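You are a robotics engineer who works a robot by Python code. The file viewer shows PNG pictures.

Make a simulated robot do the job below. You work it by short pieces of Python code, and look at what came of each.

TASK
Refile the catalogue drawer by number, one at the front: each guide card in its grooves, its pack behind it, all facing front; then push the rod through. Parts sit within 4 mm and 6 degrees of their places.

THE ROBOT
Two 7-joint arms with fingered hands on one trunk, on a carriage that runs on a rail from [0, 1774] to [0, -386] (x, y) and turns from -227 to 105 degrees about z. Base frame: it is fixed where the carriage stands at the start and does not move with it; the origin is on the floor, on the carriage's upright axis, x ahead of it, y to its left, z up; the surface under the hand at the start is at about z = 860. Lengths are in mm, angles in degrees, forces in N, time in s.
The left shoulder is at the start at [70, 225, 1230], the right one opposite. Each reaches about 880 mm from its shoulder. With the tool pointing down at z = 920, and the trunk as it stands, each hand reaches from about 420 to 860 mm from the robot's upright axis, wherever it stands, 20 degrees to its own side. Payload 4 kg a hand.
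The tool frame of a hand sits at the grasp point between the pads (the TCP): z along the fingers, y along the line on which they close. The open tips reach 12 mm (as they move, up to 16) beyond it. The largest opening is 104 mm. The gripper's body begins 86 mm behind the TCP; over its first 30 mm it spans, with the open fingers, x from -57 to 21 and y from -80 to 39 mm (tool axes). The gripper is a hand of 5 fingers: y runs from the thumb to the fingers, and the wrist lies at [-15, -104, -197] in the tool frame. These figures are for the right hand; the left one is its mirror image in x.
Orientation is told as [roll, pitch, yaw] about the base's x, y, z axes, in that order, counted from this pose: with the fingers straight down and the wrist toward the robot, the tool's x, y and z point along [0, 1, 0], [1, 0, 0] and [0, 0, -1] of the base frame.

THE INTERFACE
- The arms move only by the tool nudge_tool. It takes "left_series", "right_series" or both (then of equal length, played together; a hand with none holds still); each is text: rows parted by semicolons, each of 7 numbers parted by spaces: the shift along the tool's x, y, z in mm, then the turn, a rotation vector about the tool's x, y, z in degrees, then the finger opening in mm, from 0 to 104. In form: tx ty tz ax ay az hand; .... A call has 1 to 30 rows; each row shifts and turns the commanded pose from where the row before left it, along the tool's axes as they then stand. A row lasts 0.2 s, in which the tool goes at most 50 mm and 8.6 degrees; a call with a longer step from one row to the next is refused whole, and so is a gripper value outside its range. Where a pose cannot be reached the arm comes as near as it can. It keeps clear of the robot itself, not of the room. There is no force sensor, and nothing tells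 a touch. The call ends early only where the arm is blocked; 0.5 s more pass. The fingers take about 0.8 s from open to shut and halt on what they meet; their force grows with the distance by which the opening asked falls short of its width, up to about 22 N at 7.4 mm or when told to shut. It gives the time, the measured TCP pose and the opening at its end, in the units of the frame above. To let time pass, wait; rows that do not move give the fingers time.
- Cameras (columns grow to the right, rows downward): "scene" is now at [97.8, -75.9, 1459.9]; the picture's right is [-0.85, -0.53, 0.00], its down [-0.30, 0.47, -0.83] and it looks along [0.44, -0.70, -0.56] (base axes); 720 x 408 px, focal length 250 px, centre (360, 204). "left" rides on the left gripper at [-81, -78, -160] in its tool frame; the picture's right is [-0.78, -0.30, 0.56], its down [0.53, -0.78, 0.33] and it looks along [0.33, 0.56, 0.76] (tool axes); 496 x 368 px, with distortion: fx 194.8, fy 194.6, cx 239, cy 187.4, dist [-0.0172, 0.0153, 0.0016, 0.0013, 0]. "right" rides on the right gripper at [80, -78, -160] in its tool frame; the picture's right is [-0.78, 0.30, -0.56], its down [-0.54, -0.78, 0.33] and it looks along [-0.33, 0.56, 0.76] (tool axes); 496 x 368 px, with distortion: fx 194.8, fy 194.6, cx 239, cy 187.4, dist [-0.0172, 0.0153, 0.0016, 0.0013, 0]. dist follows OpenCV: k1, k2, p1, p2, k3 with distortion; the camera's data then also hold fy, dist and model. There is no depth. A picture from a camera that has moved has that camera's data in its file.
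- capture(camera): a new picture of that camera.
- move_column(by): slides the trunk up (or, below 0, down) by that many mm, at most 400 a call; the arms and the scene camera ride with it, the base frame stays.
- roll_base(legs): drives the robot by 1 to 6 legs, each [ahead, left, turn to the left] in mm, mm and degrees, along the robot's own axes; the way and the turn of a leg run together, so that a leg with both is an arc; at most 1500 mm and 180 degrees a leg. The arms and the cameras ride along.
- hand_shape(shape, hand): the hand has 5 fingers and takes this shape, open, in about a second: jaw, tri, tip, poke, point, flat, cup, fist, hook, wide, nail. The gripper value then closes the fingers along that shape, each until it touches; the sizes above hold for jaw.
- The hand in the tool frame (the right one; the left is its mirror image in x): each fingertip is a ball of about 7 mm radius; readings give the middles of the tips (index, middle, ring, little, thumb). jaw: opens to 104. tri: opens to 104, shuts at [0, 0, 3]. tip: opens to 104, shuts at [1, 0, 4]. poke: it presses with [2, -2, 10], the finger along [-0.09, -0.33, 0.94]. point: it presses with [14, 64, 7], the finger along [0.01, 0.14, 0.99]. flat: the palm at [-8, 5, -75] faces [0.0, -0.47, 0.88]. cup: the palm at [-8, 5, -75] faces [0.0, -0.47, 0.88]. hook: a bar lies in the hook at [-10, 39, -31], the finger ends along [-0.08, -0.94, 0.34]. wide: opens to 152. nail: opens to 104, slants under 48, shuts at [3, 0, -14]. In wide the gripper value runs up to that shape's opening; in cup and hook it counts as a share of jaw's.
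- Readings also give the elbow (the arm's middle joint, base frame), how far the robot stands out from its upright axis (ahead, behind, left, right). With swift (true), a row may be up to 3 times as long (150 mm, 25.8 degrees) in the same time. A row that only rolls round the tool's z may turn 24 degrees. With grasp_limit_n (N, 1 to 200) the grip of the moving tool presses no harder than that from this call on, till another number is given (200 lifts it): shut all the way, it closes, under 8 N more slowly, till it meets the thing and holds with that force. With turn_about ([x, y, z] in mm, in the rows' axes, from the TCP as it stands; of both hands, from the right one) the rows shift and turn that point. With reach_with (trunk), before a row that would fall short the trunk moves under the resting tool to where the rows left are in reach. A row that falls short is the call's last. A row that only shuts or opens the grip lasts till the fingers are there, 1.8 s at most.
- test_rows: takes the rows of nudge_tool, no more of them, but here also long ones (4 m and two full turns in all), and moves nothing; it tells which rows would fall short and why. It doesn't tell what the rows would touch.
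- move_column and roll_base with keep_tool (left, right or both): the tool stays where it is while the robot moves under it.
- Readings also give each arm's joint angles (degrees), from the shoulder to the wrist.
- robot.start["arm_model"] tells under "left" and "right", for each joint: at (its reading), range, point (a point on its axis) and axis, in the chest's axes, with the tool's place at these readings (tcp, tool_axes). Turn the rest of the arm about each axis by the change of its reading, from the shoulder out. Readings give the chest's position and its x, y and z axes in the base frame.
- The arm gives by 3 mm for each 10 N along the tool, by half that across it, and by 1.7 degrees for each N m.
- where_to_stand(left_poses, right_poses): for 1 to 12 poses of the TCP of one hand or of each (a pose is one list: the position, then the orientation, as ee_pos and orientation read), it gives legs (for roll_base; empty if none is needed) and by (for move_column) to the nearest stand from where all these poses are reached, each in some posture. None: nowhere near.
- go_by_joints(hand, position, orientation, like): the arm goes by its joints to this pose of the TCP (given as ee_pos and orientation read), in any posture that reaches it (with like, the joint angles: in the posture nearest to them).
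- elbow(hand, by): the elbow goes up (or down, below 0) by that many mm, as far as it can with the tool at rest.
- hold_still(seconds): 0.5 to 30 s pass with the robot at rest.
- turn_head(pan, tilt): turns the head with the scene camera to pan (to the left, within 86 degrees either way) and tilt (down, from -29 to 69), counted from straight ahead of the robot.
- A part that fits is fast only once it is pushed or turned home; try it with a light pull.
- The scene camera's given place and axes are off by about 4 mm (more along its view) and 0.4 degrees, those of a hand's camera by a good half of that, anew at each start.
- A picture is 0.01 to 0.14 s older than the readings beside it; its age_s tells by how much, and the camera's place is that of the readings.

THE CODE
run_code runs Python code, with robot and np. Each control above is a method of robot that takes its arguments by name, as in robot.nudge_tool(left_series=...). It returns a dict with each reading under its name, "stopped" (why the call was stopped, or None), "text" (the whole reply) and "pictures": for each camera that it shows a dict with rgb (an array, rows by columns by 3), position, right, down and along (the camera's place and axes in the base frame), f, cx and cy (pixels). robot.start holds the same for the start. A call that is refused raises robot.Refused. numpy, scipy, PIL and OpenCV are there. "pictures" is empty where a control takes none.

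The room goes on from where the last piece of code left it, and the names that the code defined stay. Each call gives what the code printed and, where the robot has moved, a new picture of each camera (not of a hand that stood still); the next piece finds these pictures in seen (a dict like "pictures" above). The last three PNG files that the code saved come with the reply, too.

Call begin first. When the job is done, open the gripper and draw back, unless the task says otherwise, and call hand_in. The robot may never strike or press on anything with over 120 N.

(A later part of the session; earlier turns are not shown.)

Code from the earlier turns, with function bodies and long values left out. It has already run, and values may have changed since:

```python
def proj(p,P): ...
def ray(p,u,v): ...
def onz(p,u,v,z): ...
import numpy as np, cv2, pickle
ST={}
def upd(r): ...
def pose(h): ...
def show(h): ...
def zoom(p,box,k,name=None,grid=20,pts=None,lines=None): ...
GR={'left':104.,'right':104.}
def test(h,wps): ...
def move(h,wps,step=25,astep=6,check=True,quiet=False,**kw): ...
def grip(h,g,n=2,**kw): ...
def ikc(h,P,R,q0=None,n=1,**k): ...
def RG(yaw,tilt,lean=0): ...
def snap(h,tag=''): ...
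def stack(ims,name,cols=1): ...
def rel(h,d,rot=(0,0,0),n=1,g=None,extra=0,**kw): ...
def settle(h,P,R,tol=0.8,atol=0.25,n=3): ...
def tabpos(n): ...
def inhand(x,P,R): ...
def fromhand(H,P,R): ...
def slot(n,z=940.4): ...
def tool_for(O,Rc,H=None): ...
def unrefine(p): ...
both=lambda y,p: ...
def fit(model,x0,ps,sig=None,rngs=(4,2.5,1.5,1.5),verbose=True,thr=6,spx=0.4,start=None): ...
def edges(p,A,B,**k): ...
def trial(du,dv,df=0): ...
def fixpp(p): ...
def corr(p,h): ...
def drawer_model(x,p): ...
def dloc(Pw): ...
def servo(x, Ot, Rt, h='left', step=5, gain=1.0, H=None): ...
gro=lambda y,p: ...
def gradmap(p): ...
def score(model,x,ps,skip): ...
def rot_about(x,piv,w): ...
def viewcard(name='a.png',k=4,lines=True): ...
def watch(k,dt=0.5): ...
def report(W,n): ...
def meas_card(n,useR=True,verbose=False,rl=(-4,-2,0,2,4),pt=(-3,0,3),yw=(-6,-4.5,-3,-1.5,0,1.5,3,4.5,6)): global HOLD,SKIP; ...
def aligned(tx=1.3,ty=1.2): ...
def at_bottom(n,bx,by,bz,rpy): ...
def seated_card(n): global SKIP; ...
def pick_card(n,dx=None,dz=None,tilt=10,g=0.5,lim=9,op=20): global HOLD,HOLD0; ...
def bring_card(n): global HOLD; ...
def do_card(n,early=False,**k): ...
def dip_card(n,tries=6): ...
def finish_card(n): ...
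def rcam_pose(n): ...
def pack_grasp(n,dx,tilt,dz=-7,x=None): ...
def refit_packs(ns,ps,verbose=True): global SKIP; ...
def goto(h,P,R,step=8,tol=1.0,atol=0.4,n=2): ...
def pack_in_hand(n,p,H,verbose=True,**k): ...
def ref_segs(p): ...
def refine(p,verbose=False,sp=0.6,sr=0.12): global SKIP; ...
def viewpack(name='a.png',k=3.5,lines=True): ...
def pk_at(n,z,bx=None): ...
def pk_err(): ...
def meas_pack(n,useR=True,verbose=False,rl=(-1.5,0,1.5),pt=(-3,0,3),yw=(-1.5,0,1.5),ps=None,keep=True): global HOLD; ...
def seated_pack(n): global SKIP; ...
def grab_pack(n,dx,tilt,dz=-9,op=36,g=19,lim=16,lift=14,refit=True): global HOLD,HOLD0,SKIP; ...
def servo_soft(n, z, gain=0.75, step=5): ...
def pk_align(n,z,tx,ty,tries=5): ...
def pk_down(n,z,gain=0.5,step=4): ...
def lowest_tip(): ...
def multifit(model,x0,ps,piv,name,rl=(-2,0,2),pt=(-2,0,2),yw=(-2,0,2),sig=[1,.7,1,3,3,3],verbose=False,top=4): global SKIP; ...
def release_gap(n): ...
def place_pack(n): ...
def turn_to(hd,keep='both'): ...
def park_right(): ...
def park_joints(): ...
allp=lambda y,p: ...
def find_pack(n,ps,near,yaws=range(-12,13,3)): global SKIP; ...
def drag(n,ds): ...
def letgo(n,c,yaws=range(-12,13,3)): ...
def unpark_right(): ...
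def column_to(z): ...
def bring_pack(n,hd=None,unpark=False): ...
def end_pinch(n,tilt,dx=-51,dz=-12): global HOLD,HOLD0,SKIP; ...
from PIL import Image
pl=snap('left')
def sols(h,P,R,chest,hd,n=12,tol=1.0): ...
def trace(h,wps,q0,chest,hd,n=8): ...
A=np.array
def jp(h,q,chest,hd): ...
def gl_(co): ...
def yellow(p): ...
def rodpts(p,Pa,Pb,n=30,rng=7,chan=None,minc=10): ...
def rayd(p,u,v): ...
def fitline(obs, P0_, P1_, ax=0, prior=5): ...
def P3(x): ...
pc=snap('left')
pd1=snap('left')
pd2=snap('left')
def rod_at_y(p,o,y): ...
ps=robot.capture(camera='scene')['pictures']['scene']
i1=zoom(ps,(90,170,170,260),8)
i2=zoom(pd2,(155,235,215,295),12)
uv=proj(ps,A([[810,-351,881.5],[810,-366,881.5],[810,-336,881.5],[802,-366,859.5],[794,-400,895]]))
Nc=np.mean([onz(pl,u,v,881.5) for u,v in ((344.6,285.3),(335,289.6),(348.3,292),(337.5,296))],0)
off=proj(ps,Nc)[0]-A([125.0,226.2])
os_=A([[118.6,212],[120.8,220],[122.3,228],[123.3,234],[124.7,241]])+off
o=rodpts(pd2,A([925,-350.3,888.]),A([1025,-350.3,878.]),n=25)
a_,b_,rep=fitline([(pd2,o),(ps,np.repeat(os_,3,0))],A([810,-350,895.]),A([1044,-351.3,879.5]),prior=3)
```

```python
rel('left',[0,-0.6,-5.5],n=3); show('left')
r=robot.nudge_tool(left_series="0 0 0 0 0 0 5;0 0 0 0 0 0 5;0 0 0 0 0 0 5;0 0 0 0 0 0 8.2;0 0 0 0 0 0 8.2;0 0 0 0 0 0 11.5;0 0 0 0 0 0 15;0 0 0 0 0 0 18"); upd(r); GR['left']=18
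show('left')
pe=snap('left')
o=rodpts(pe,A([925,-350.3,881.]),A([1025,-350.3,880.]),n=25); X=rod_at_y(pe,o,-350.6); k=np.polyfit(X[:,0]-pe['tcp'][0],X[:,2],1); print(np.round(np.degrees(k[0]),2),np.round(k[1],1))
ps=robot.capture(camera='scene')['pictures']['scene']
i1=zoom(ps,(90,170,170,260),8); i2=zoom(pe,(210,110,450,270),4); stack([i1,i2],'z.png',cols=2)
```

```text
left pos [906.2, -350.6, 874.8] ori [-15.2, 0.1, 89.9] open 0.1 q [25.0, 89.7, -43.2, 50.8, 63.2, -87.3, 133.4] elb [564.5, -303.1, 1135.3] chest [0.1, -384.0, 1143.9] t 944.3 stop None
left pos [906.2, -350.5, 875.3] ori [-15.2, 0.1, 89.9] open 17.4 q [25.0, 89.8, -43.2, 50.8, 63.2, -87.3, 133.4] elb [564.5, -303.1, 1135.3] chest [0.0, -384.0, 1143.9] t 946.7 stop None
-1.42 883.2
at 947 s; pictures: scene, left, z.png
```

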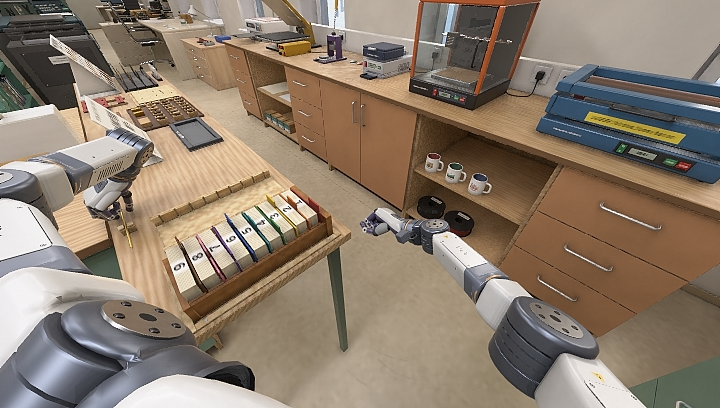

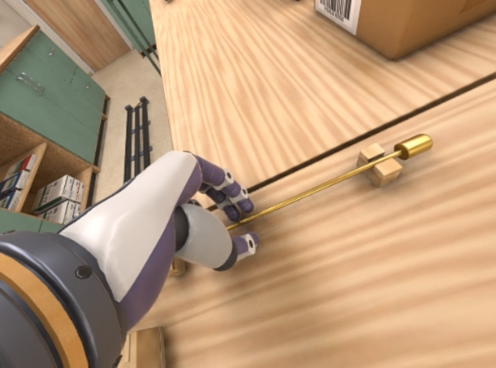

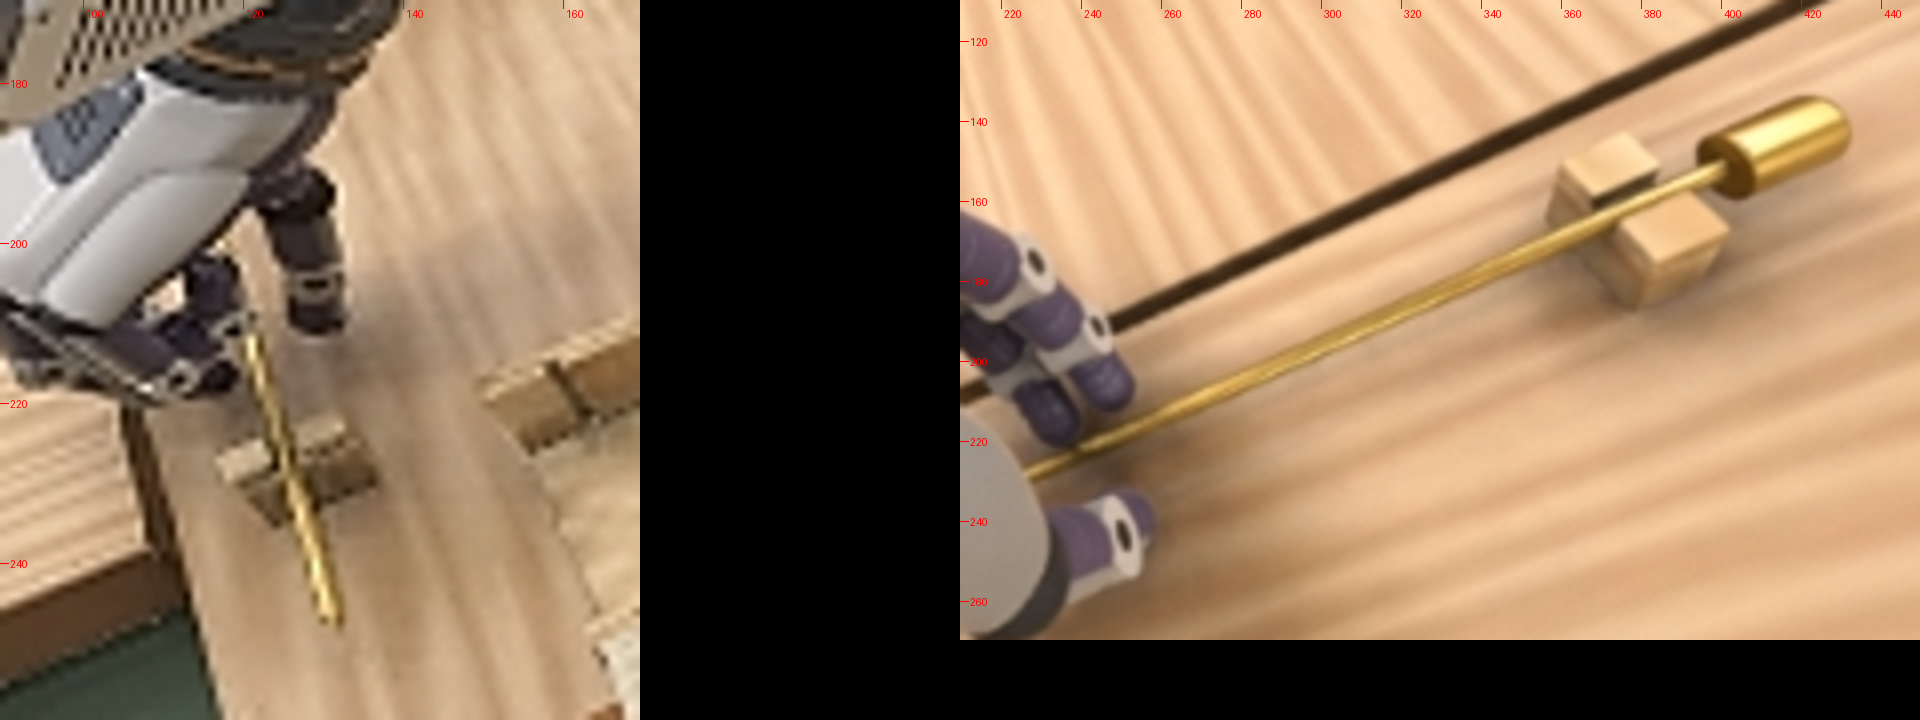

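```python
Rp=RG(90,13.5)
Pg=A([940,-350.6,884.2])
print(test('left',[(Pg,Rp)])[:100], np.round(ikc('left',Pg,Rp)[0][1]))
move('left',[(A([922,-350.6,884.2]),RG(90,14.5),20),(Pg,Rp,20)],step=6)
settle('left',Pg,Rp,tol=0.7,atol=0.3); show('left')
grip('left',9,n=3); show('left'); pf=snap('left'); print(ST['left_fingertips'])
o=rodpts(pf,A([955,-350.3,881.]),A([1025,-350.3,880.]),n=25); X=rod_at_y(pf,o,-350.6); k=np.polyfit(X[:,0]-pf['tcp'][0],X[:,2],1); print(np.round(np.degrees(k[0]),2),np.round(k[1],1))
Pl,Rl=pose('left'); T_=Pl+A(ST['left_fingertips'])@Rl.T; print(np.round(T_[[0,1,4]],1))
zoom(pf,(215,150,405,260),6,'z.png',pts=list(T_[[0,1,4]]))
```

```text
every row is in reach
left fingertips at the last pose, as now bent (base frame): [[949.0, -335.0, 8 [ 52.  77. -47.  27.  42. -88. 117.]
left pos [939.9, -351.7, 883.6] ori [-13.1, -0.1, 90.4] open 19.5 q [51.1, 75.3, -38.7, 24.8, 35.1, -89.3, 114.6] elb [571.2, -372.0, 1093.1] chest [0.0, -383.9, 1143.9] t 948.7 stop None
left pos [940.9, -350.7, 884.6] ori [-13.8, -0.1, 89.8] open 19.5 q [48.9, 76.1, -38.1, 26.6, 36.3, -88.9, 115.5] elb [568.9, -366.4, 1096.1] chest [0.1, -384.1, 1143.9] t 950.4 stop None
left pos [940.7, -350.2, 884.7] ori [-13.8, -0.1, 89.8] open 7.1 q [48.9, 76.1, -38.1, 26.6, 36.3, -88.9, 115.5] elb [571.9, -365.9, 1095.1] chest [0.0, -384.0, 1143.9] t 952.0 stop None
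[[-9.5, 11.6, 4.3], [9.7, 11.7, 4.0], [25.7, -6.4, -55.6], [35.7, -7.3, -62.4], [-0.8, -13.1, 3.4]]
-0.68 883.7
[[ 951.  -338.6  882.8]
 [ 932.3 -338.5  878.5]
 [ 942.2 -363.3  881.6]]
at 952 s; pictures: scene, left, z.png
```

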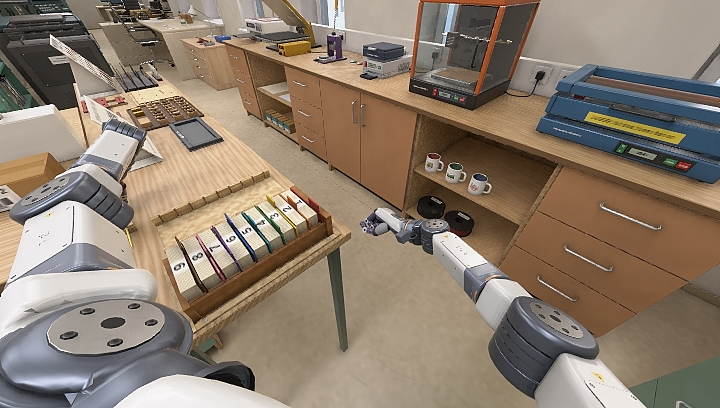

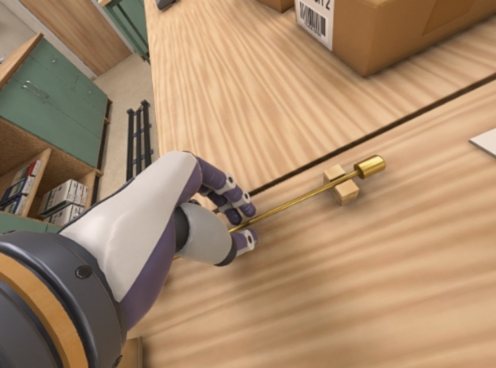

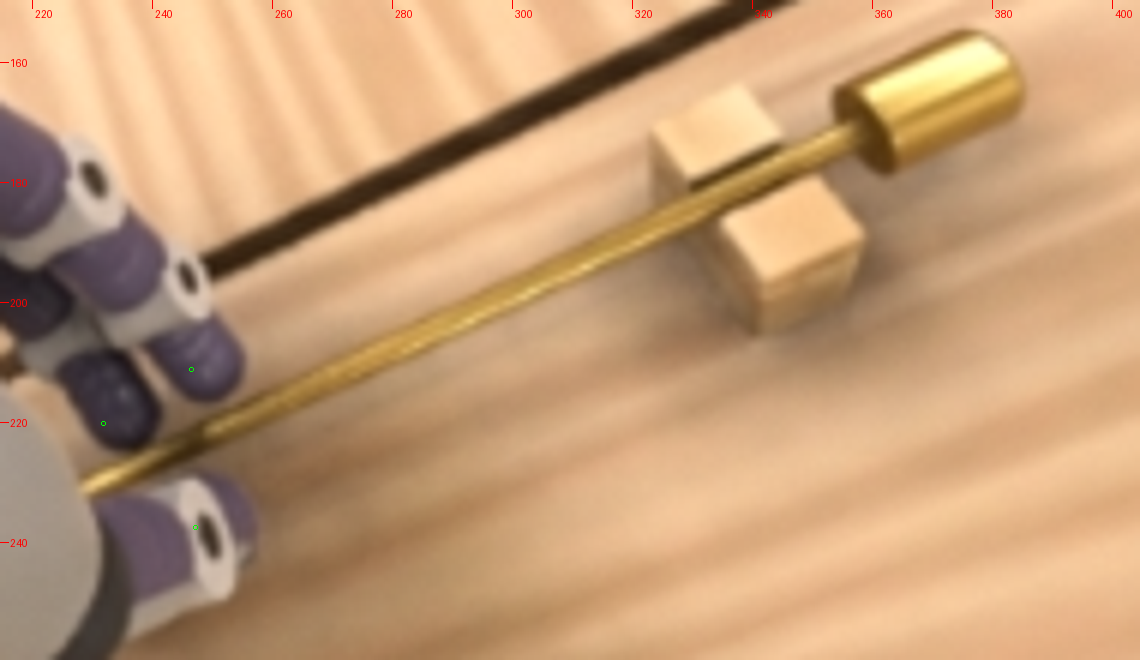

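```python
grip('left',0,n=5,grasp_limit_n=7); show('left'); print(ST['left_fingertips'])
pg=snap('left')
Pl,Rl=pose('left'); T_=Pl+A(ST['left_fingertips'])@Rl.T; print(np.round(T_[[0,1,4]],1))
ym=(T_[0,1]+T_[1,1])/4+T_[4,1]/2
o=rodpts(pg,A([955,-350.3,881.]),A([1025,-350.3,880.]),n=25); X=rod_at_y(pg,o,ym); k=np.polyfit(X[:,0]-pg['tcp'][0],X[:,2],1); print(ym,np.round(np.degrees(k[0]),2),np.round(k[1],1))
zoom(pg,(215,150,405,260),6,'z.png',pts=list(T_[[0,1,4]]))
zoom(pg,(215,195,275,250),16,'z2.png',pts=list(T_[[0,1,4]]))
```

```text
left pos [940.8, -350.3, 884.6] ori [-13.8, -0.1, 89.8] open 0.1 q [48.9, 76.1, -38.1, 26.5, 36.3, -88.9, 115.5] elb [573.0, -367.5, 1094.4] chest [0.1, -384.0, 1143.9] t 953.7 stop None
[[-8.6, 6.7, 5.5], [9.1, 7.7, 4.0], [25.5, -6.6, -62.9], [36.3, -7.1, -69.2], [0.3, -8.7, 3.4]]
[[ 950.5 -343.6  881.3]
 [ 932.9 -342.6  878.6]
 [ 941.3 -359.   881.2]]
-351.04543370578875 -1.09 882.5
at 954 s; pictures: scene, left, z.png, z2.png
```

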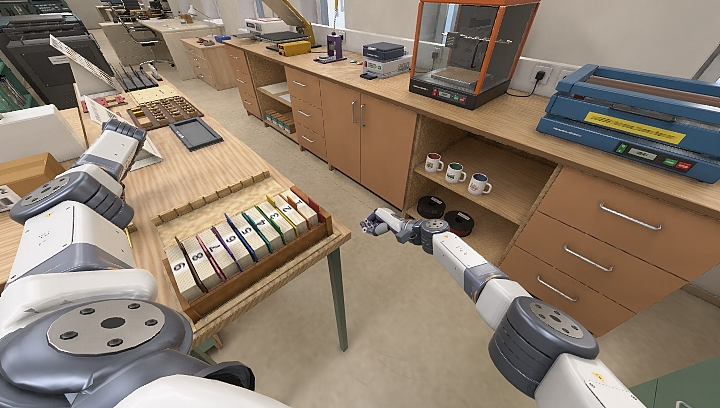

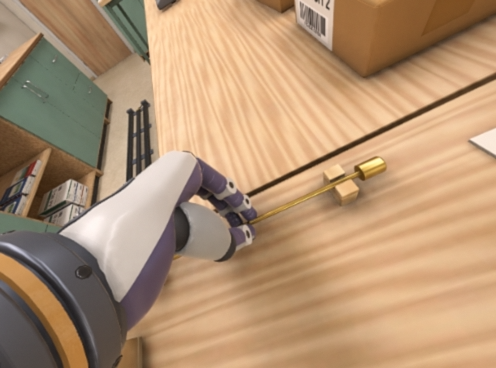

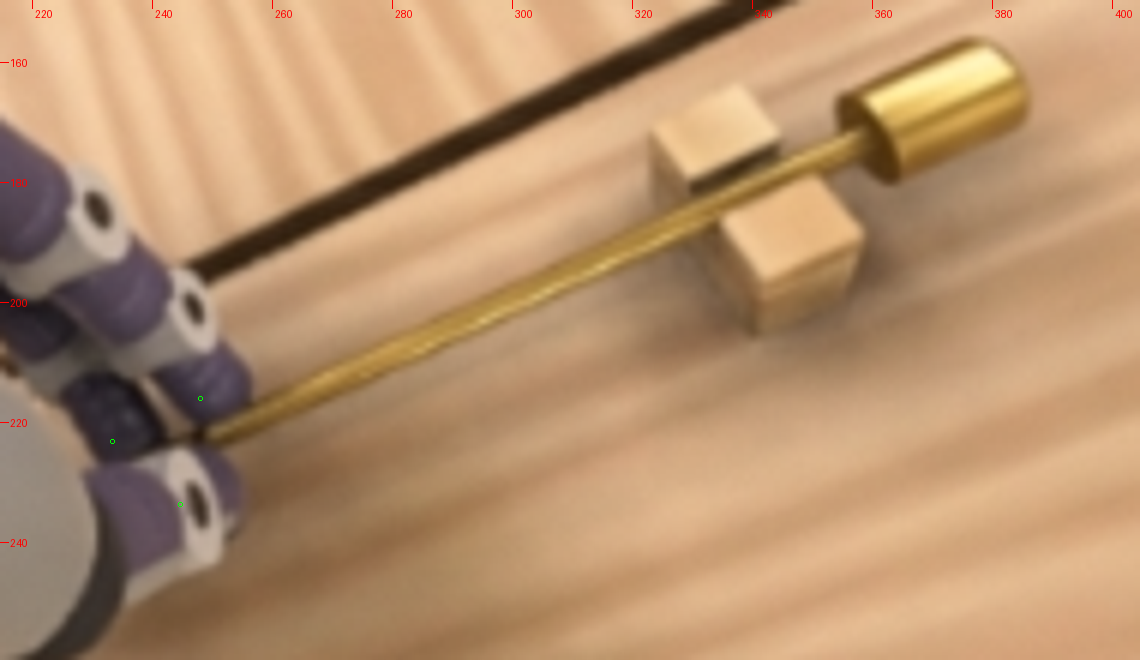

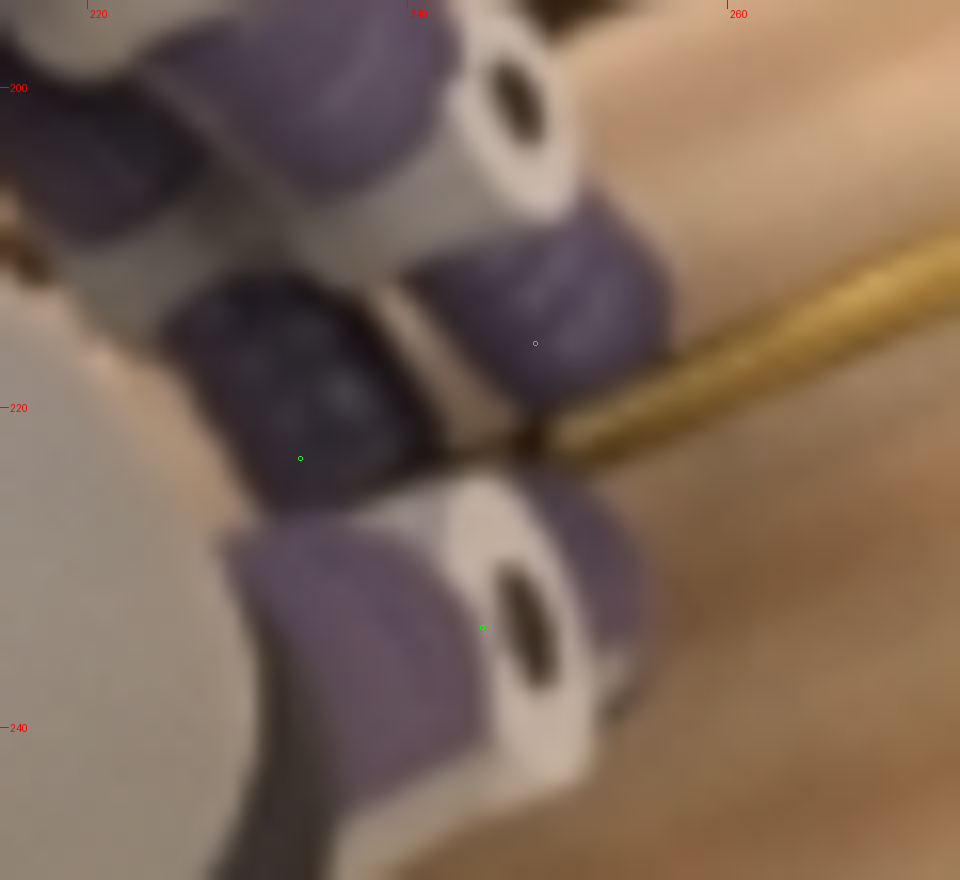

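```python
def rod_in_cam(p,uv0=None):
    # rod line in the left picture: v at two columns, and knob blob
    Y=yellow(p); out=[]
    P_,R_=p['tcp'],p['R']
    a=P_+R_@RH[0]; d=R_@RH[1]
    o=rodpts(p,a-d*18,a-d*105,n=30,rng=9)
    k=np.polyfit(o[:,0],o[:,1],1)
    return o,np.round([np.polyval(k,250),np.polyval(k,350)],2)
Pl,Rl=pose('left')
RH=[Rl.T@(A([Pl[0],-351,882.5])-Pl),Rl.T@A([-1,0,0.])]   # point and direction (toward the tip) in the tool frame
print(rod_in_cam(pg)[1])
rel('left',[-1,0,9],n=4); show('left'); print(ST['left_fingertips'])
ph=snap('left'); print(rod_in_cam(ph)[1])
for i in range(3):
    upd(robot.hold_still(seconds=2)); ph2=snap('left'); print(rod_in_cam(ph2)[1],ST['left_fingertips'][0],ST['left_fingertips'][1],ST['left_fingertips'][4])
i1=zoom(ph,(215,150,405,260),5); i2=zoom(ph2,(215,150,405,260),5); stack([i1,i2],'z.png')
```

```text
[222.58 175.96]
left pos [939.7, -350.1, 892.0] ori [-13.8, -0.1, 89.9] open 0.1 q [47.9, 77.3, -37.7, 28.8, 37.2, -90.2, 115.9] elb [573.2, -360.3, 1099.6] chest [0.1, -383.9, 1143.9] t 954.8 stop None
[[-8.6, 6.7, 5.5], [9.1, 7.7, 4.0], [25.5, -4.3, -65.6], [37.0, -6.4, -69.8], [0.3, -8.7, 3.4]]
[223.18 179.86]
[223.21 179.41] [-9.1, 7.0, 3.4] [9.1, 7.7, 4.0] [0.3, -8.7, 3.4]
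[223.28 179.75] [-8.7, 6.7, 3.6] [9.2, 6.5, 5.6] [0.9, -7.5, 2.7]
[223.16 179.82] [-8.3, 7.2, 5.0] [8.8, 6.8, 4.0] [0.9, -7.5, 2.7]
at 961 s; pictures: scene, left, z.png
```

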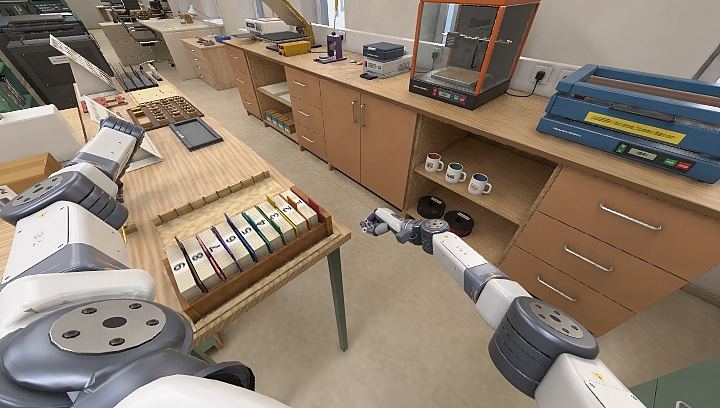

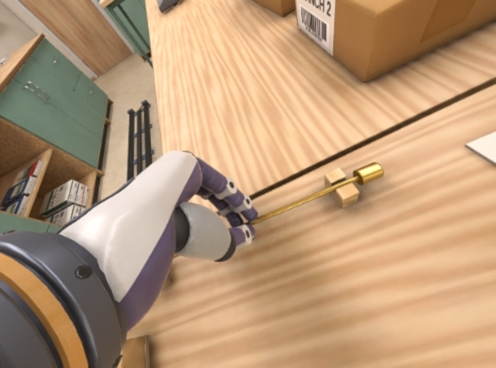

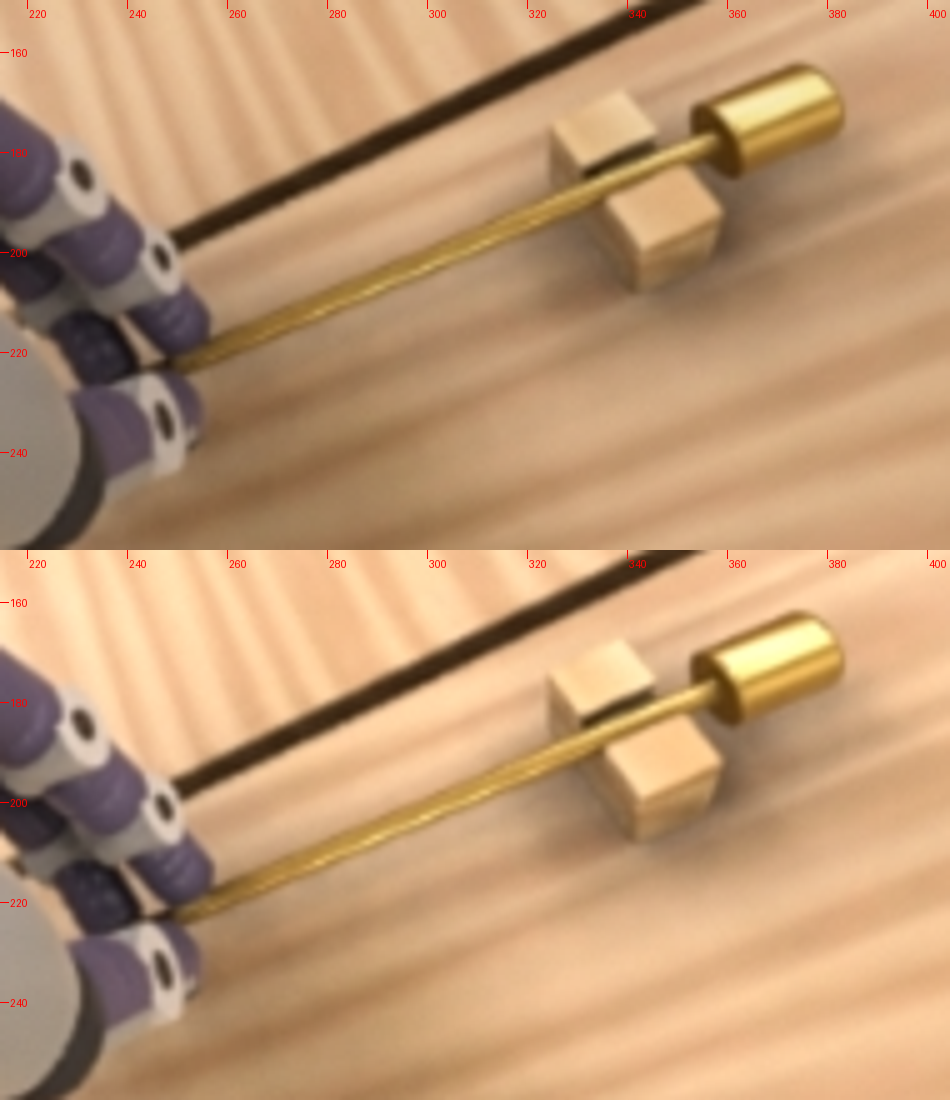

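```python
rel('left',[-1,0,7],n=4); show('left'); print(ST['left_fingertips'])
pi_=snap('left'); print(rod_in_cam(pi_)[1])
i1=zoom(ph2,(215,150,405,260),5); i2=zoom(pi_,(215,150,405,260),5); stack([i1,i2],'z.png')
```

```text
left pos [938.9, -350.7, 899.2] ori [-13.8, -0.1, 89.9] open 0.1 q [47.8, 78.0, -37.4, 30.3, 37.3, -91.4, 116.0] elb [571.3, -358.0, 1098.8] chest [0.1, -383.9, 1143.9] t 962.0 stop None
[[-8.9, 5.6, 3.6], [8.8, 6.8, 4.0], [25.5, -4.3, -65.6], [37.0, -6.4, -69.8], [0.9, -7.5, 2.7]]
[224.09 180.38]
at 962 s; pictures: scene, left, z.png
```

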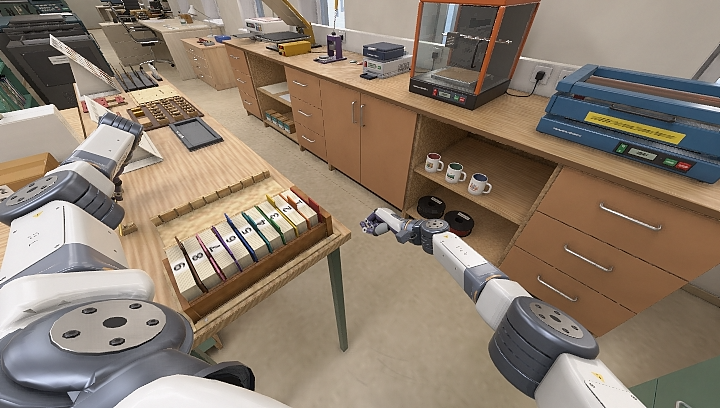

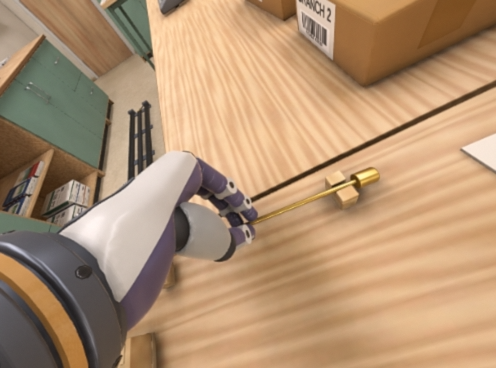

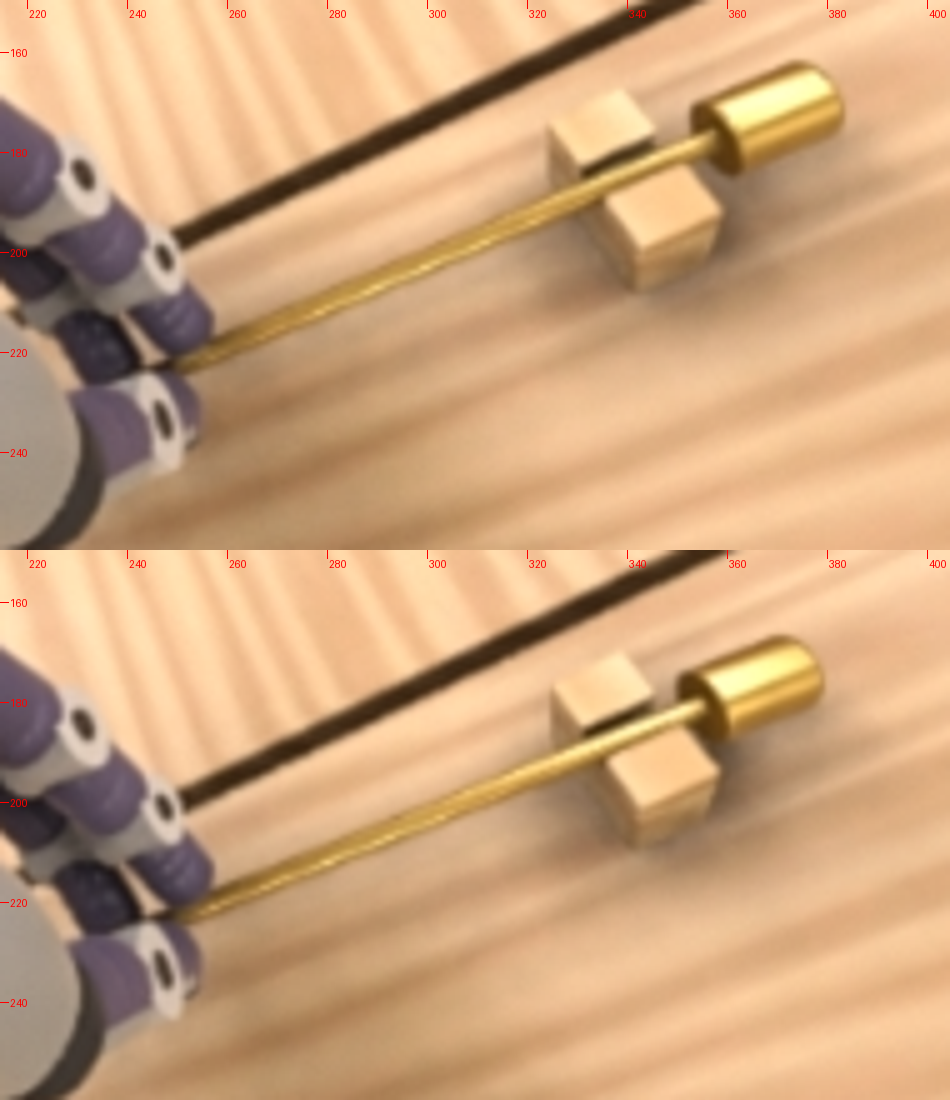

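```python
rel('left',[1.5,0,-14.5],n=6); show('left'); print(ST['left_fingertips'])
pj=snap('left'); print(rod_in_cam(pj)[1])
r=robot.nudge_tool(left_series="0 0 0 0 0 0 5;0 0 0 0 0 0 5;0 0 0 0 0 0 5;0 0 0 0 0 0 8.2;0 0 0 0 0 0 8.2;0 0 0 0 0 0 11.5;0 0 0 0 0 0 15;0 0 0 0 0 0 20"); upd(r); GR['left']=20
pk=snap('left'); print(rod_in_cam(pk)[1])
i1=zoom(pj,(160,150,405,290),4); i2=zoom(pk,(160,150,405,290),4); stack([i1,i2],'z.png')
```

```text
left pos [940.2, -351.4, 885.5] ori [-13.8, -0.1, 89.8] open 0.1 q [48.0, 76.4, -37.5, 27.5, 36.6, -89.3, 115.9] elb [573.1, -363.1, 1093.5] chest [0.1, -384.0, 1143.9] t 963.6 stop None
[[-8.9, 5.6, 3.6], [8.8, 6.8, 4.0], [25.5, -4.3, -65.6], [37.0, -6.4, -69.8], [-0.5, -7.9, 2.8]]
[223.29 175.92]
[223.44 176.02]
at 967 s; pictures: scene, left, z.png
```

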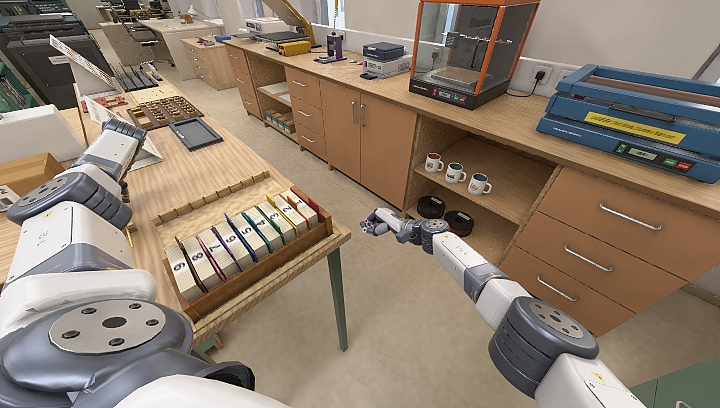

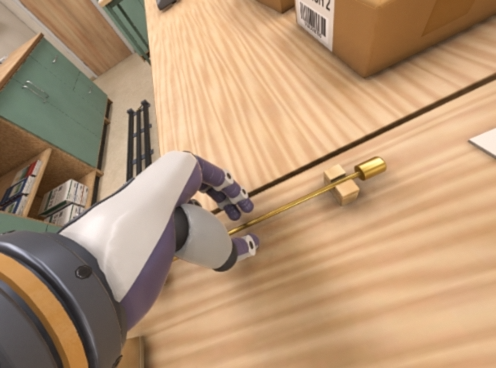

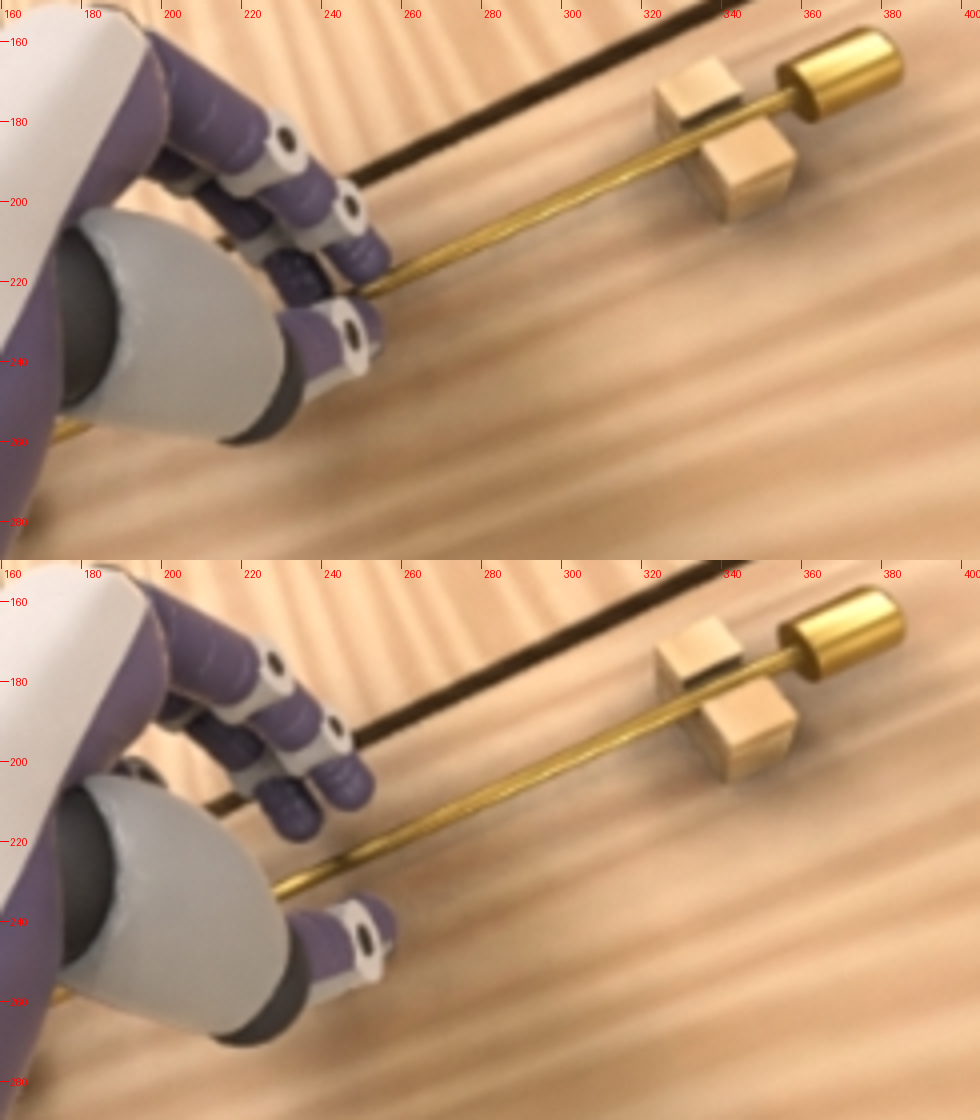

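```python
wq=[(A([935,-351,920.]),RG(90,13)),(A([840,-351.5,920.]),RG(90,5)),(A([750,-351.8,915.]),RG(90,1))]
print(test('left',wq+[(A([750,-351.8,884.]),RG(90,1)),(A([700,-351.8,876.]),RG(90,4)),(A([645,-351.8,901.]),RG(90,-5))])[:330])
move('left',wq,step=15)
pm=snap('left')
o=rodpts(pm,A([765,-351.5,881.]),A([1025,-351,880.]),n=50); X=rod_at_y(pm,o,-351.5); k=np.polyfit(X[:,0]-pm['tcp'][0],X[:,2],1); print(np.round(np.degrees(k[0]),2),np.round(k[1],1))
Image.fromarray(pm['rgb']).resize((992,736),Image.LANCZOS).save('l.png')
```

```text
every row is in reach
left fingertips at the last pose, as now bent (base frame): [[654.0, -336.0, 897.0], [636.0, -336.0, 898.0], [625.0, -360.0, 959.0], [615.0, -361.0, 967.0], [645.0, -371.0, 899.0]]
left pos [749.3, -352.1, 916.3] ori [-1.0, -0.3, 90.3] open 17.0 q [32.1, 111.4, -60.6, 88.0, 87.5, -95.0, 145.2] elb [528.3, -242.8, 1239.2] chest [-1.0, -383.5, 1143.6] t 970.8 stop None
-0.3 882.5
at 971 s; pictures: scene, left, l.png
```

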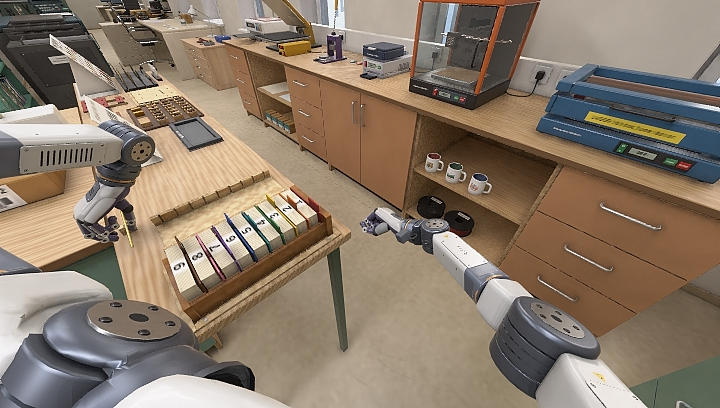

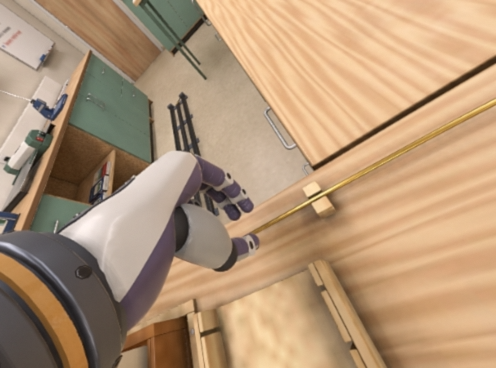

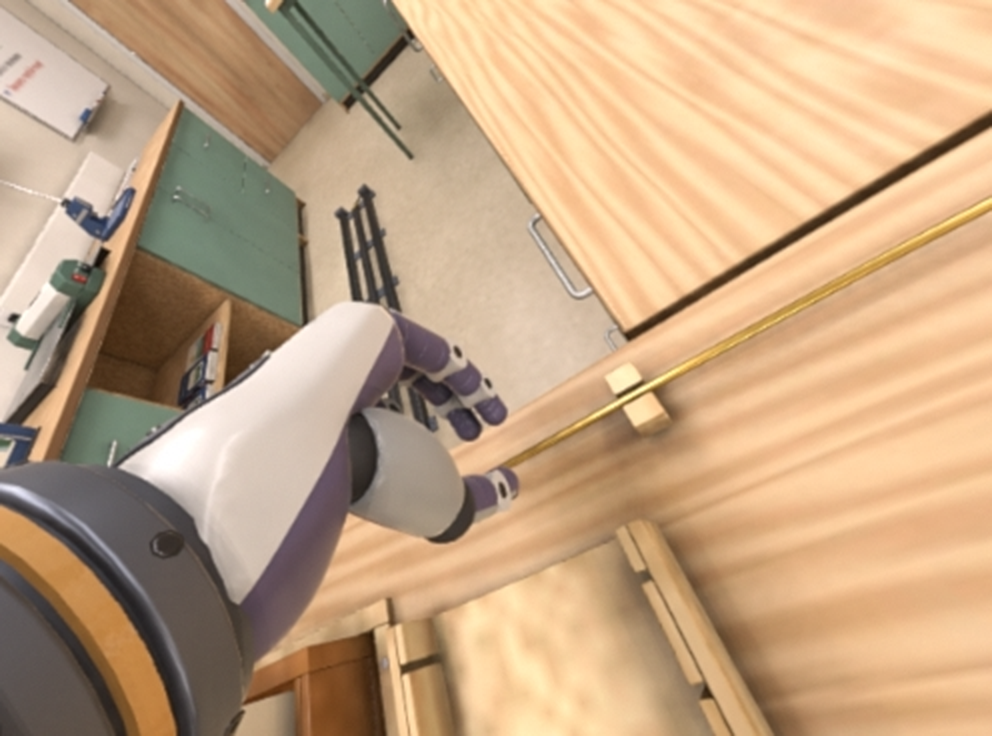

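```python
Rq=RG(90,1); Pg=A([748,-351.3,885.0])
move('left',[(Pg+A([0,0,8]),Rq,20)],step=10); goto('left',Pg,Rq,step=4,tol=0.7,atol=0.3); show('left')
grip('left',9,n=2); grip('left',0,n=5,grasp_limit_n=7.5); show('left')
def tips(h='left'): return [ST[h+'_fingertips'][i] for i in (0,1,4)]
def pitch_est(p,xa,xb,y=-351.5,za=881.,zb=881.):
    o=rodpts(p,A([xa,y,za]),A([xb,y,zb]),n=40,rng=9); X=rod_at_y(p,o,y); k=np.polyfit(X[:,0]-p['tcp'][0],X[:,2],1)
    return np.round(np.degrees(np.arctan(k[0])),2),np.round(k[1],1),np.round(k[1]-p['tcp'][2],1)
pn=snap('left'); print(tips(),pitch_est(pn,765,950))
rel('left',[0,0,-3],n=2); show('left'); po=snap('left'); print(tips(),pitch_est(po,765,950,zb=886))
i1=zoom(pn,(215,120,455,260),4); i2=zoom(po,(215,120,455,260),4); stack([i1,i2],'z.png')
```

```text
left pos [749.4, -352.3, 891.5] ori [-0.6, 0.1, 89.8] open 17.0 q [31.7, 109.9, -63.0, 87.7, 87.2, -92.0, 145.8] elb [534.3, -247.1, 1232.4] chest [-0.9, -383.5, 1143.6] t 971.7 stop None
left pos [748.3, -350.0, 885.2] ori [-1.3, 0.0, 89.8] open 17.0 q [31.5, 109.7, -64.0, 88.3, 86.8, -90.6, 147.1] elb [534.3, -247.7, 1233.4] chest [-1.0, -383.5, 1143.6] t 973.6 stop None
left pos [748.1, -350.3, 884.9] ori [-1.3, -0.1, 89.9] open 0.8 q [31.5, 109.6, -64.0, 88.3, 86.8, -90.6, 147.1] elb [534.4, -247.5, 1230.9] chest [-1.0, -383.5, 1143.6] t 976.7 stop None
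[[-10.3, 7.1, 3.7], [9.1, 7.3, 4.2], [0.2, -7.5, 2.7]] (np.float64(1.13), np.float64(880.6), np.float64(-4.3))
left pos [747.4, -351.7, 882.8] ori [-1.4, -0.1, 89.9] open 0.0 q [31.4, 109.5, -64.2, 88.2, 86.8, -90.4, 147.3] elb [534.4, -247.5, 1230.9] chest [-1.3, -383.5, 1143.6] t 977.4 stop None
[[-9.1, 6.4, 5.3], [9.1, 7.3, 4.2], [0.2, -7.5, 2.7]] (np.float64(1.73), np.float64(877.6), np.float64(-5.2))
at 977 s; pictures: scene, left, z.png
```

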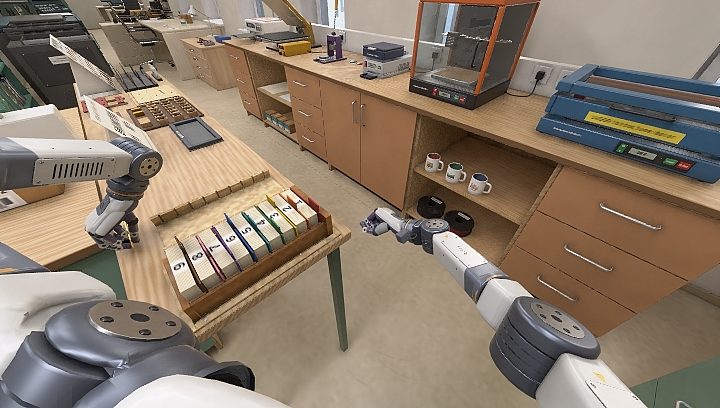

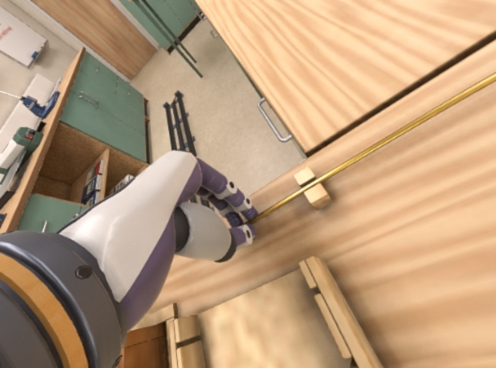

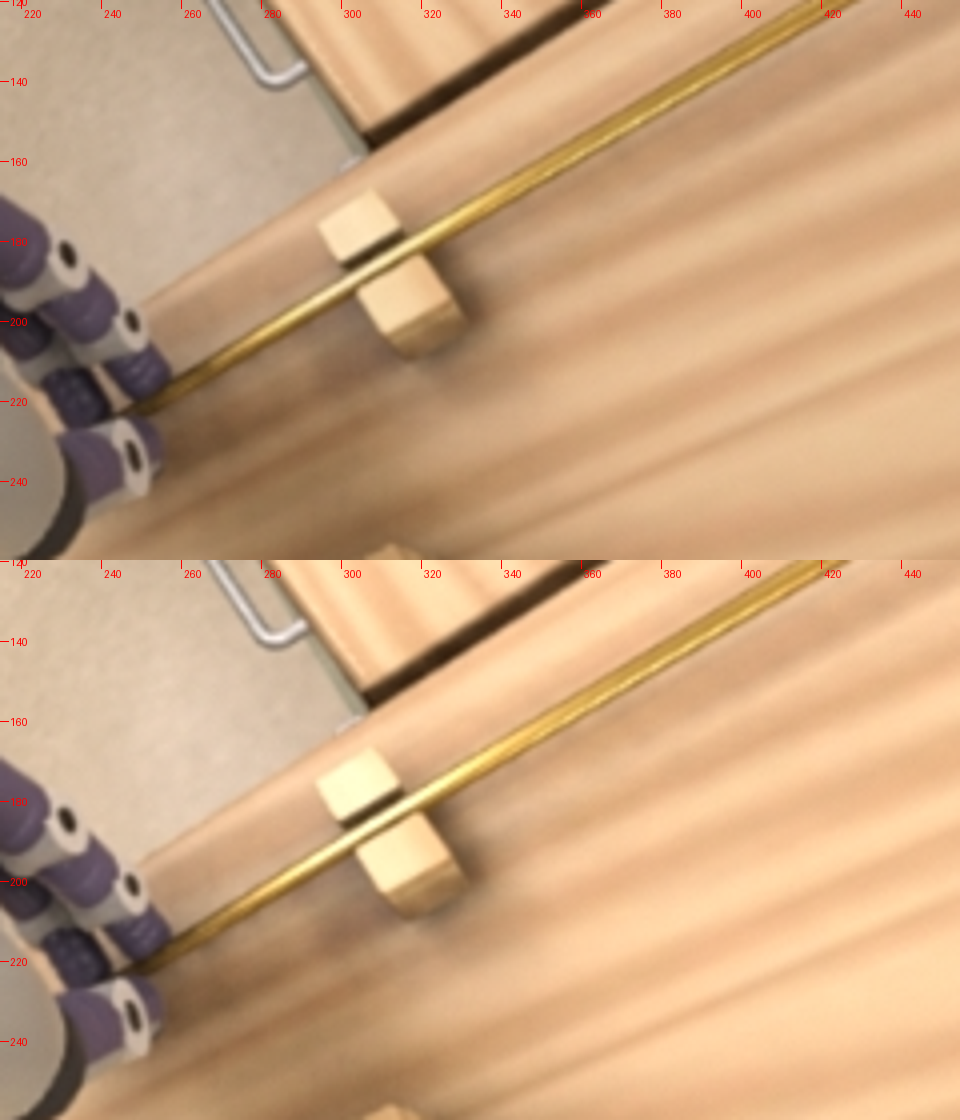

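```python
rel('left',[0,0,-3.5],rot=(0,-2.5,0),n=3); show('left'); po=snap('left'); print(tips(),pitch_est(po,765,950,za=877,zb=890))
ps=robot.capture(camera='scene')['pictures']['scene']
i1=zoom(ps,(70,140,170,260),6); i2=zoom(po,(215,60,495,260),3); stack([i1,i2],'z.png',cols=2)
```

```text
left pos [746.8, -350.5, 876.9] ori [-3.6, -0.2, 89.9] open 0.0 q [31.2, 109.7, -65.0, 89.9, 85.4, -88.7, 150.2] elb [534.3, -246.2, 1231.7] chest [-1.3, -383.5, 1143.6] t 978.4 stop None
[[-9.1, 6.4, 5.3], [9.1, 7.3, 4.2], [0.2, -7.5, 2.7]] (np.float64(5.05), np.float64(876.1), np.float64(-0.8))
at 978 s; pictures: scene, left, z.png
```

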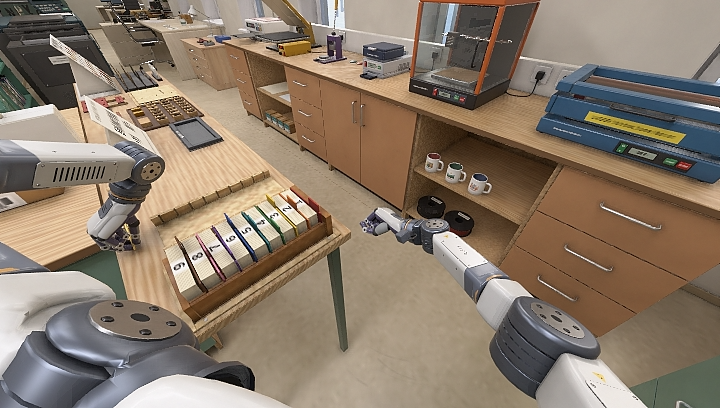

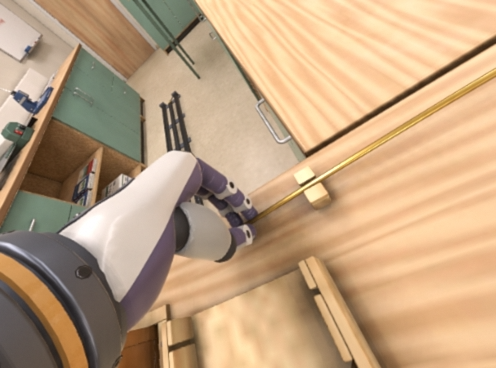

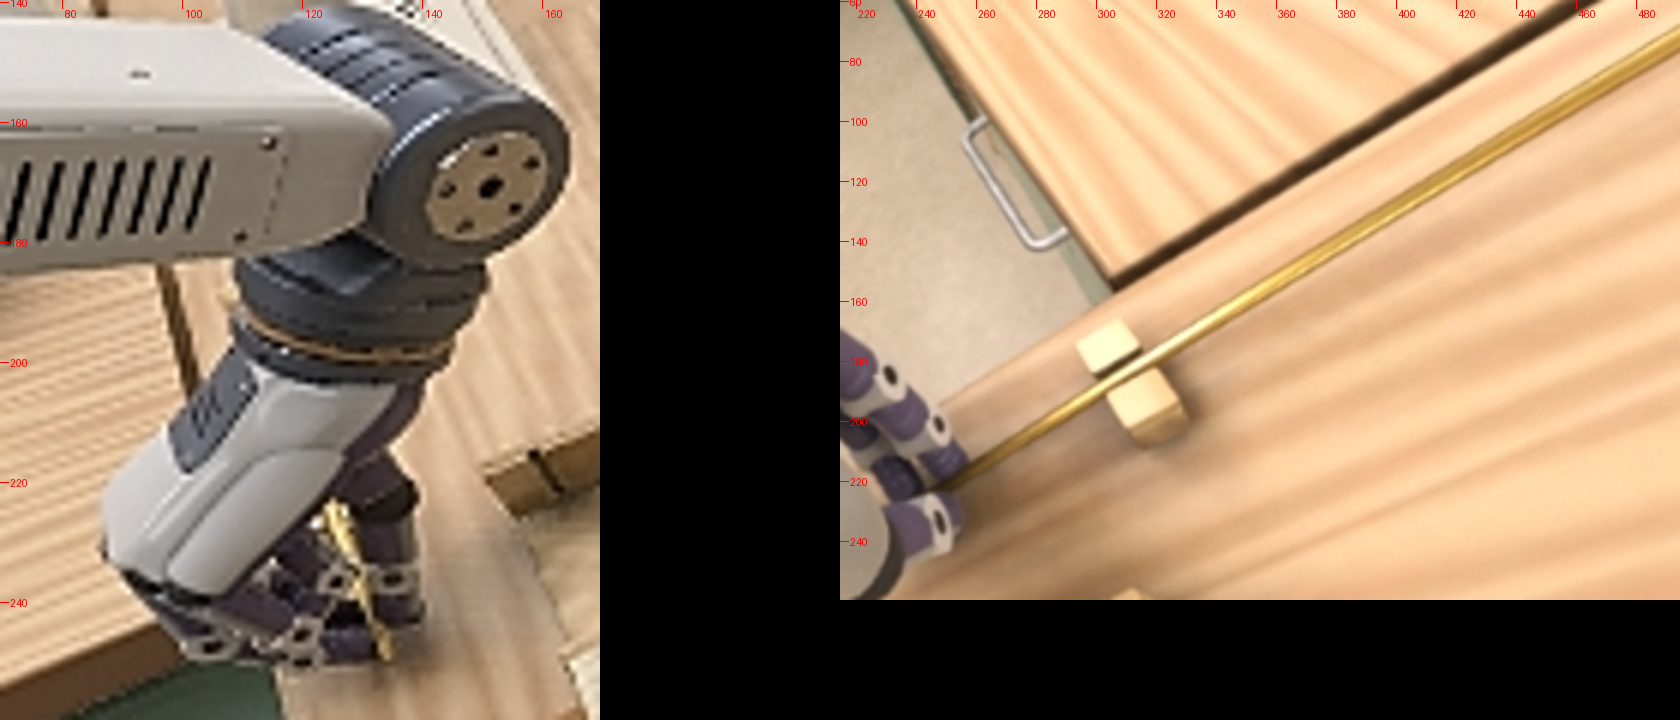

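```python
move('left',[(A([695,-350.8,876.0]),RG(90,4))],step=6)
po=snap('left'); print(tips(),pitch_est(po,715,900,za=874,zb=888))
i2=zoom(po,(215,60,495,260),4,'z.png')
```

```text
left pos [696.3, -351.9, 877.3] ori [-3.9, 0.1, 89.9] open 1.2 q [31.8, 114.8, -67.6, 102.7, 86.5, -86.7, 158.7] elb [520.1, -236.6, 1254.2] chest [-1.1, -383.4, 1143.6] t 980.6 stop None
[[-9.0, 6.2, 3.9], [9.1, 7.3, 4.2], [-0.8, -8.7, 3.3]] (np.float64(4.13), np.float64(873.9), np.float64(-3.4))
at 981 s; pictures: scene, left, z.png
```

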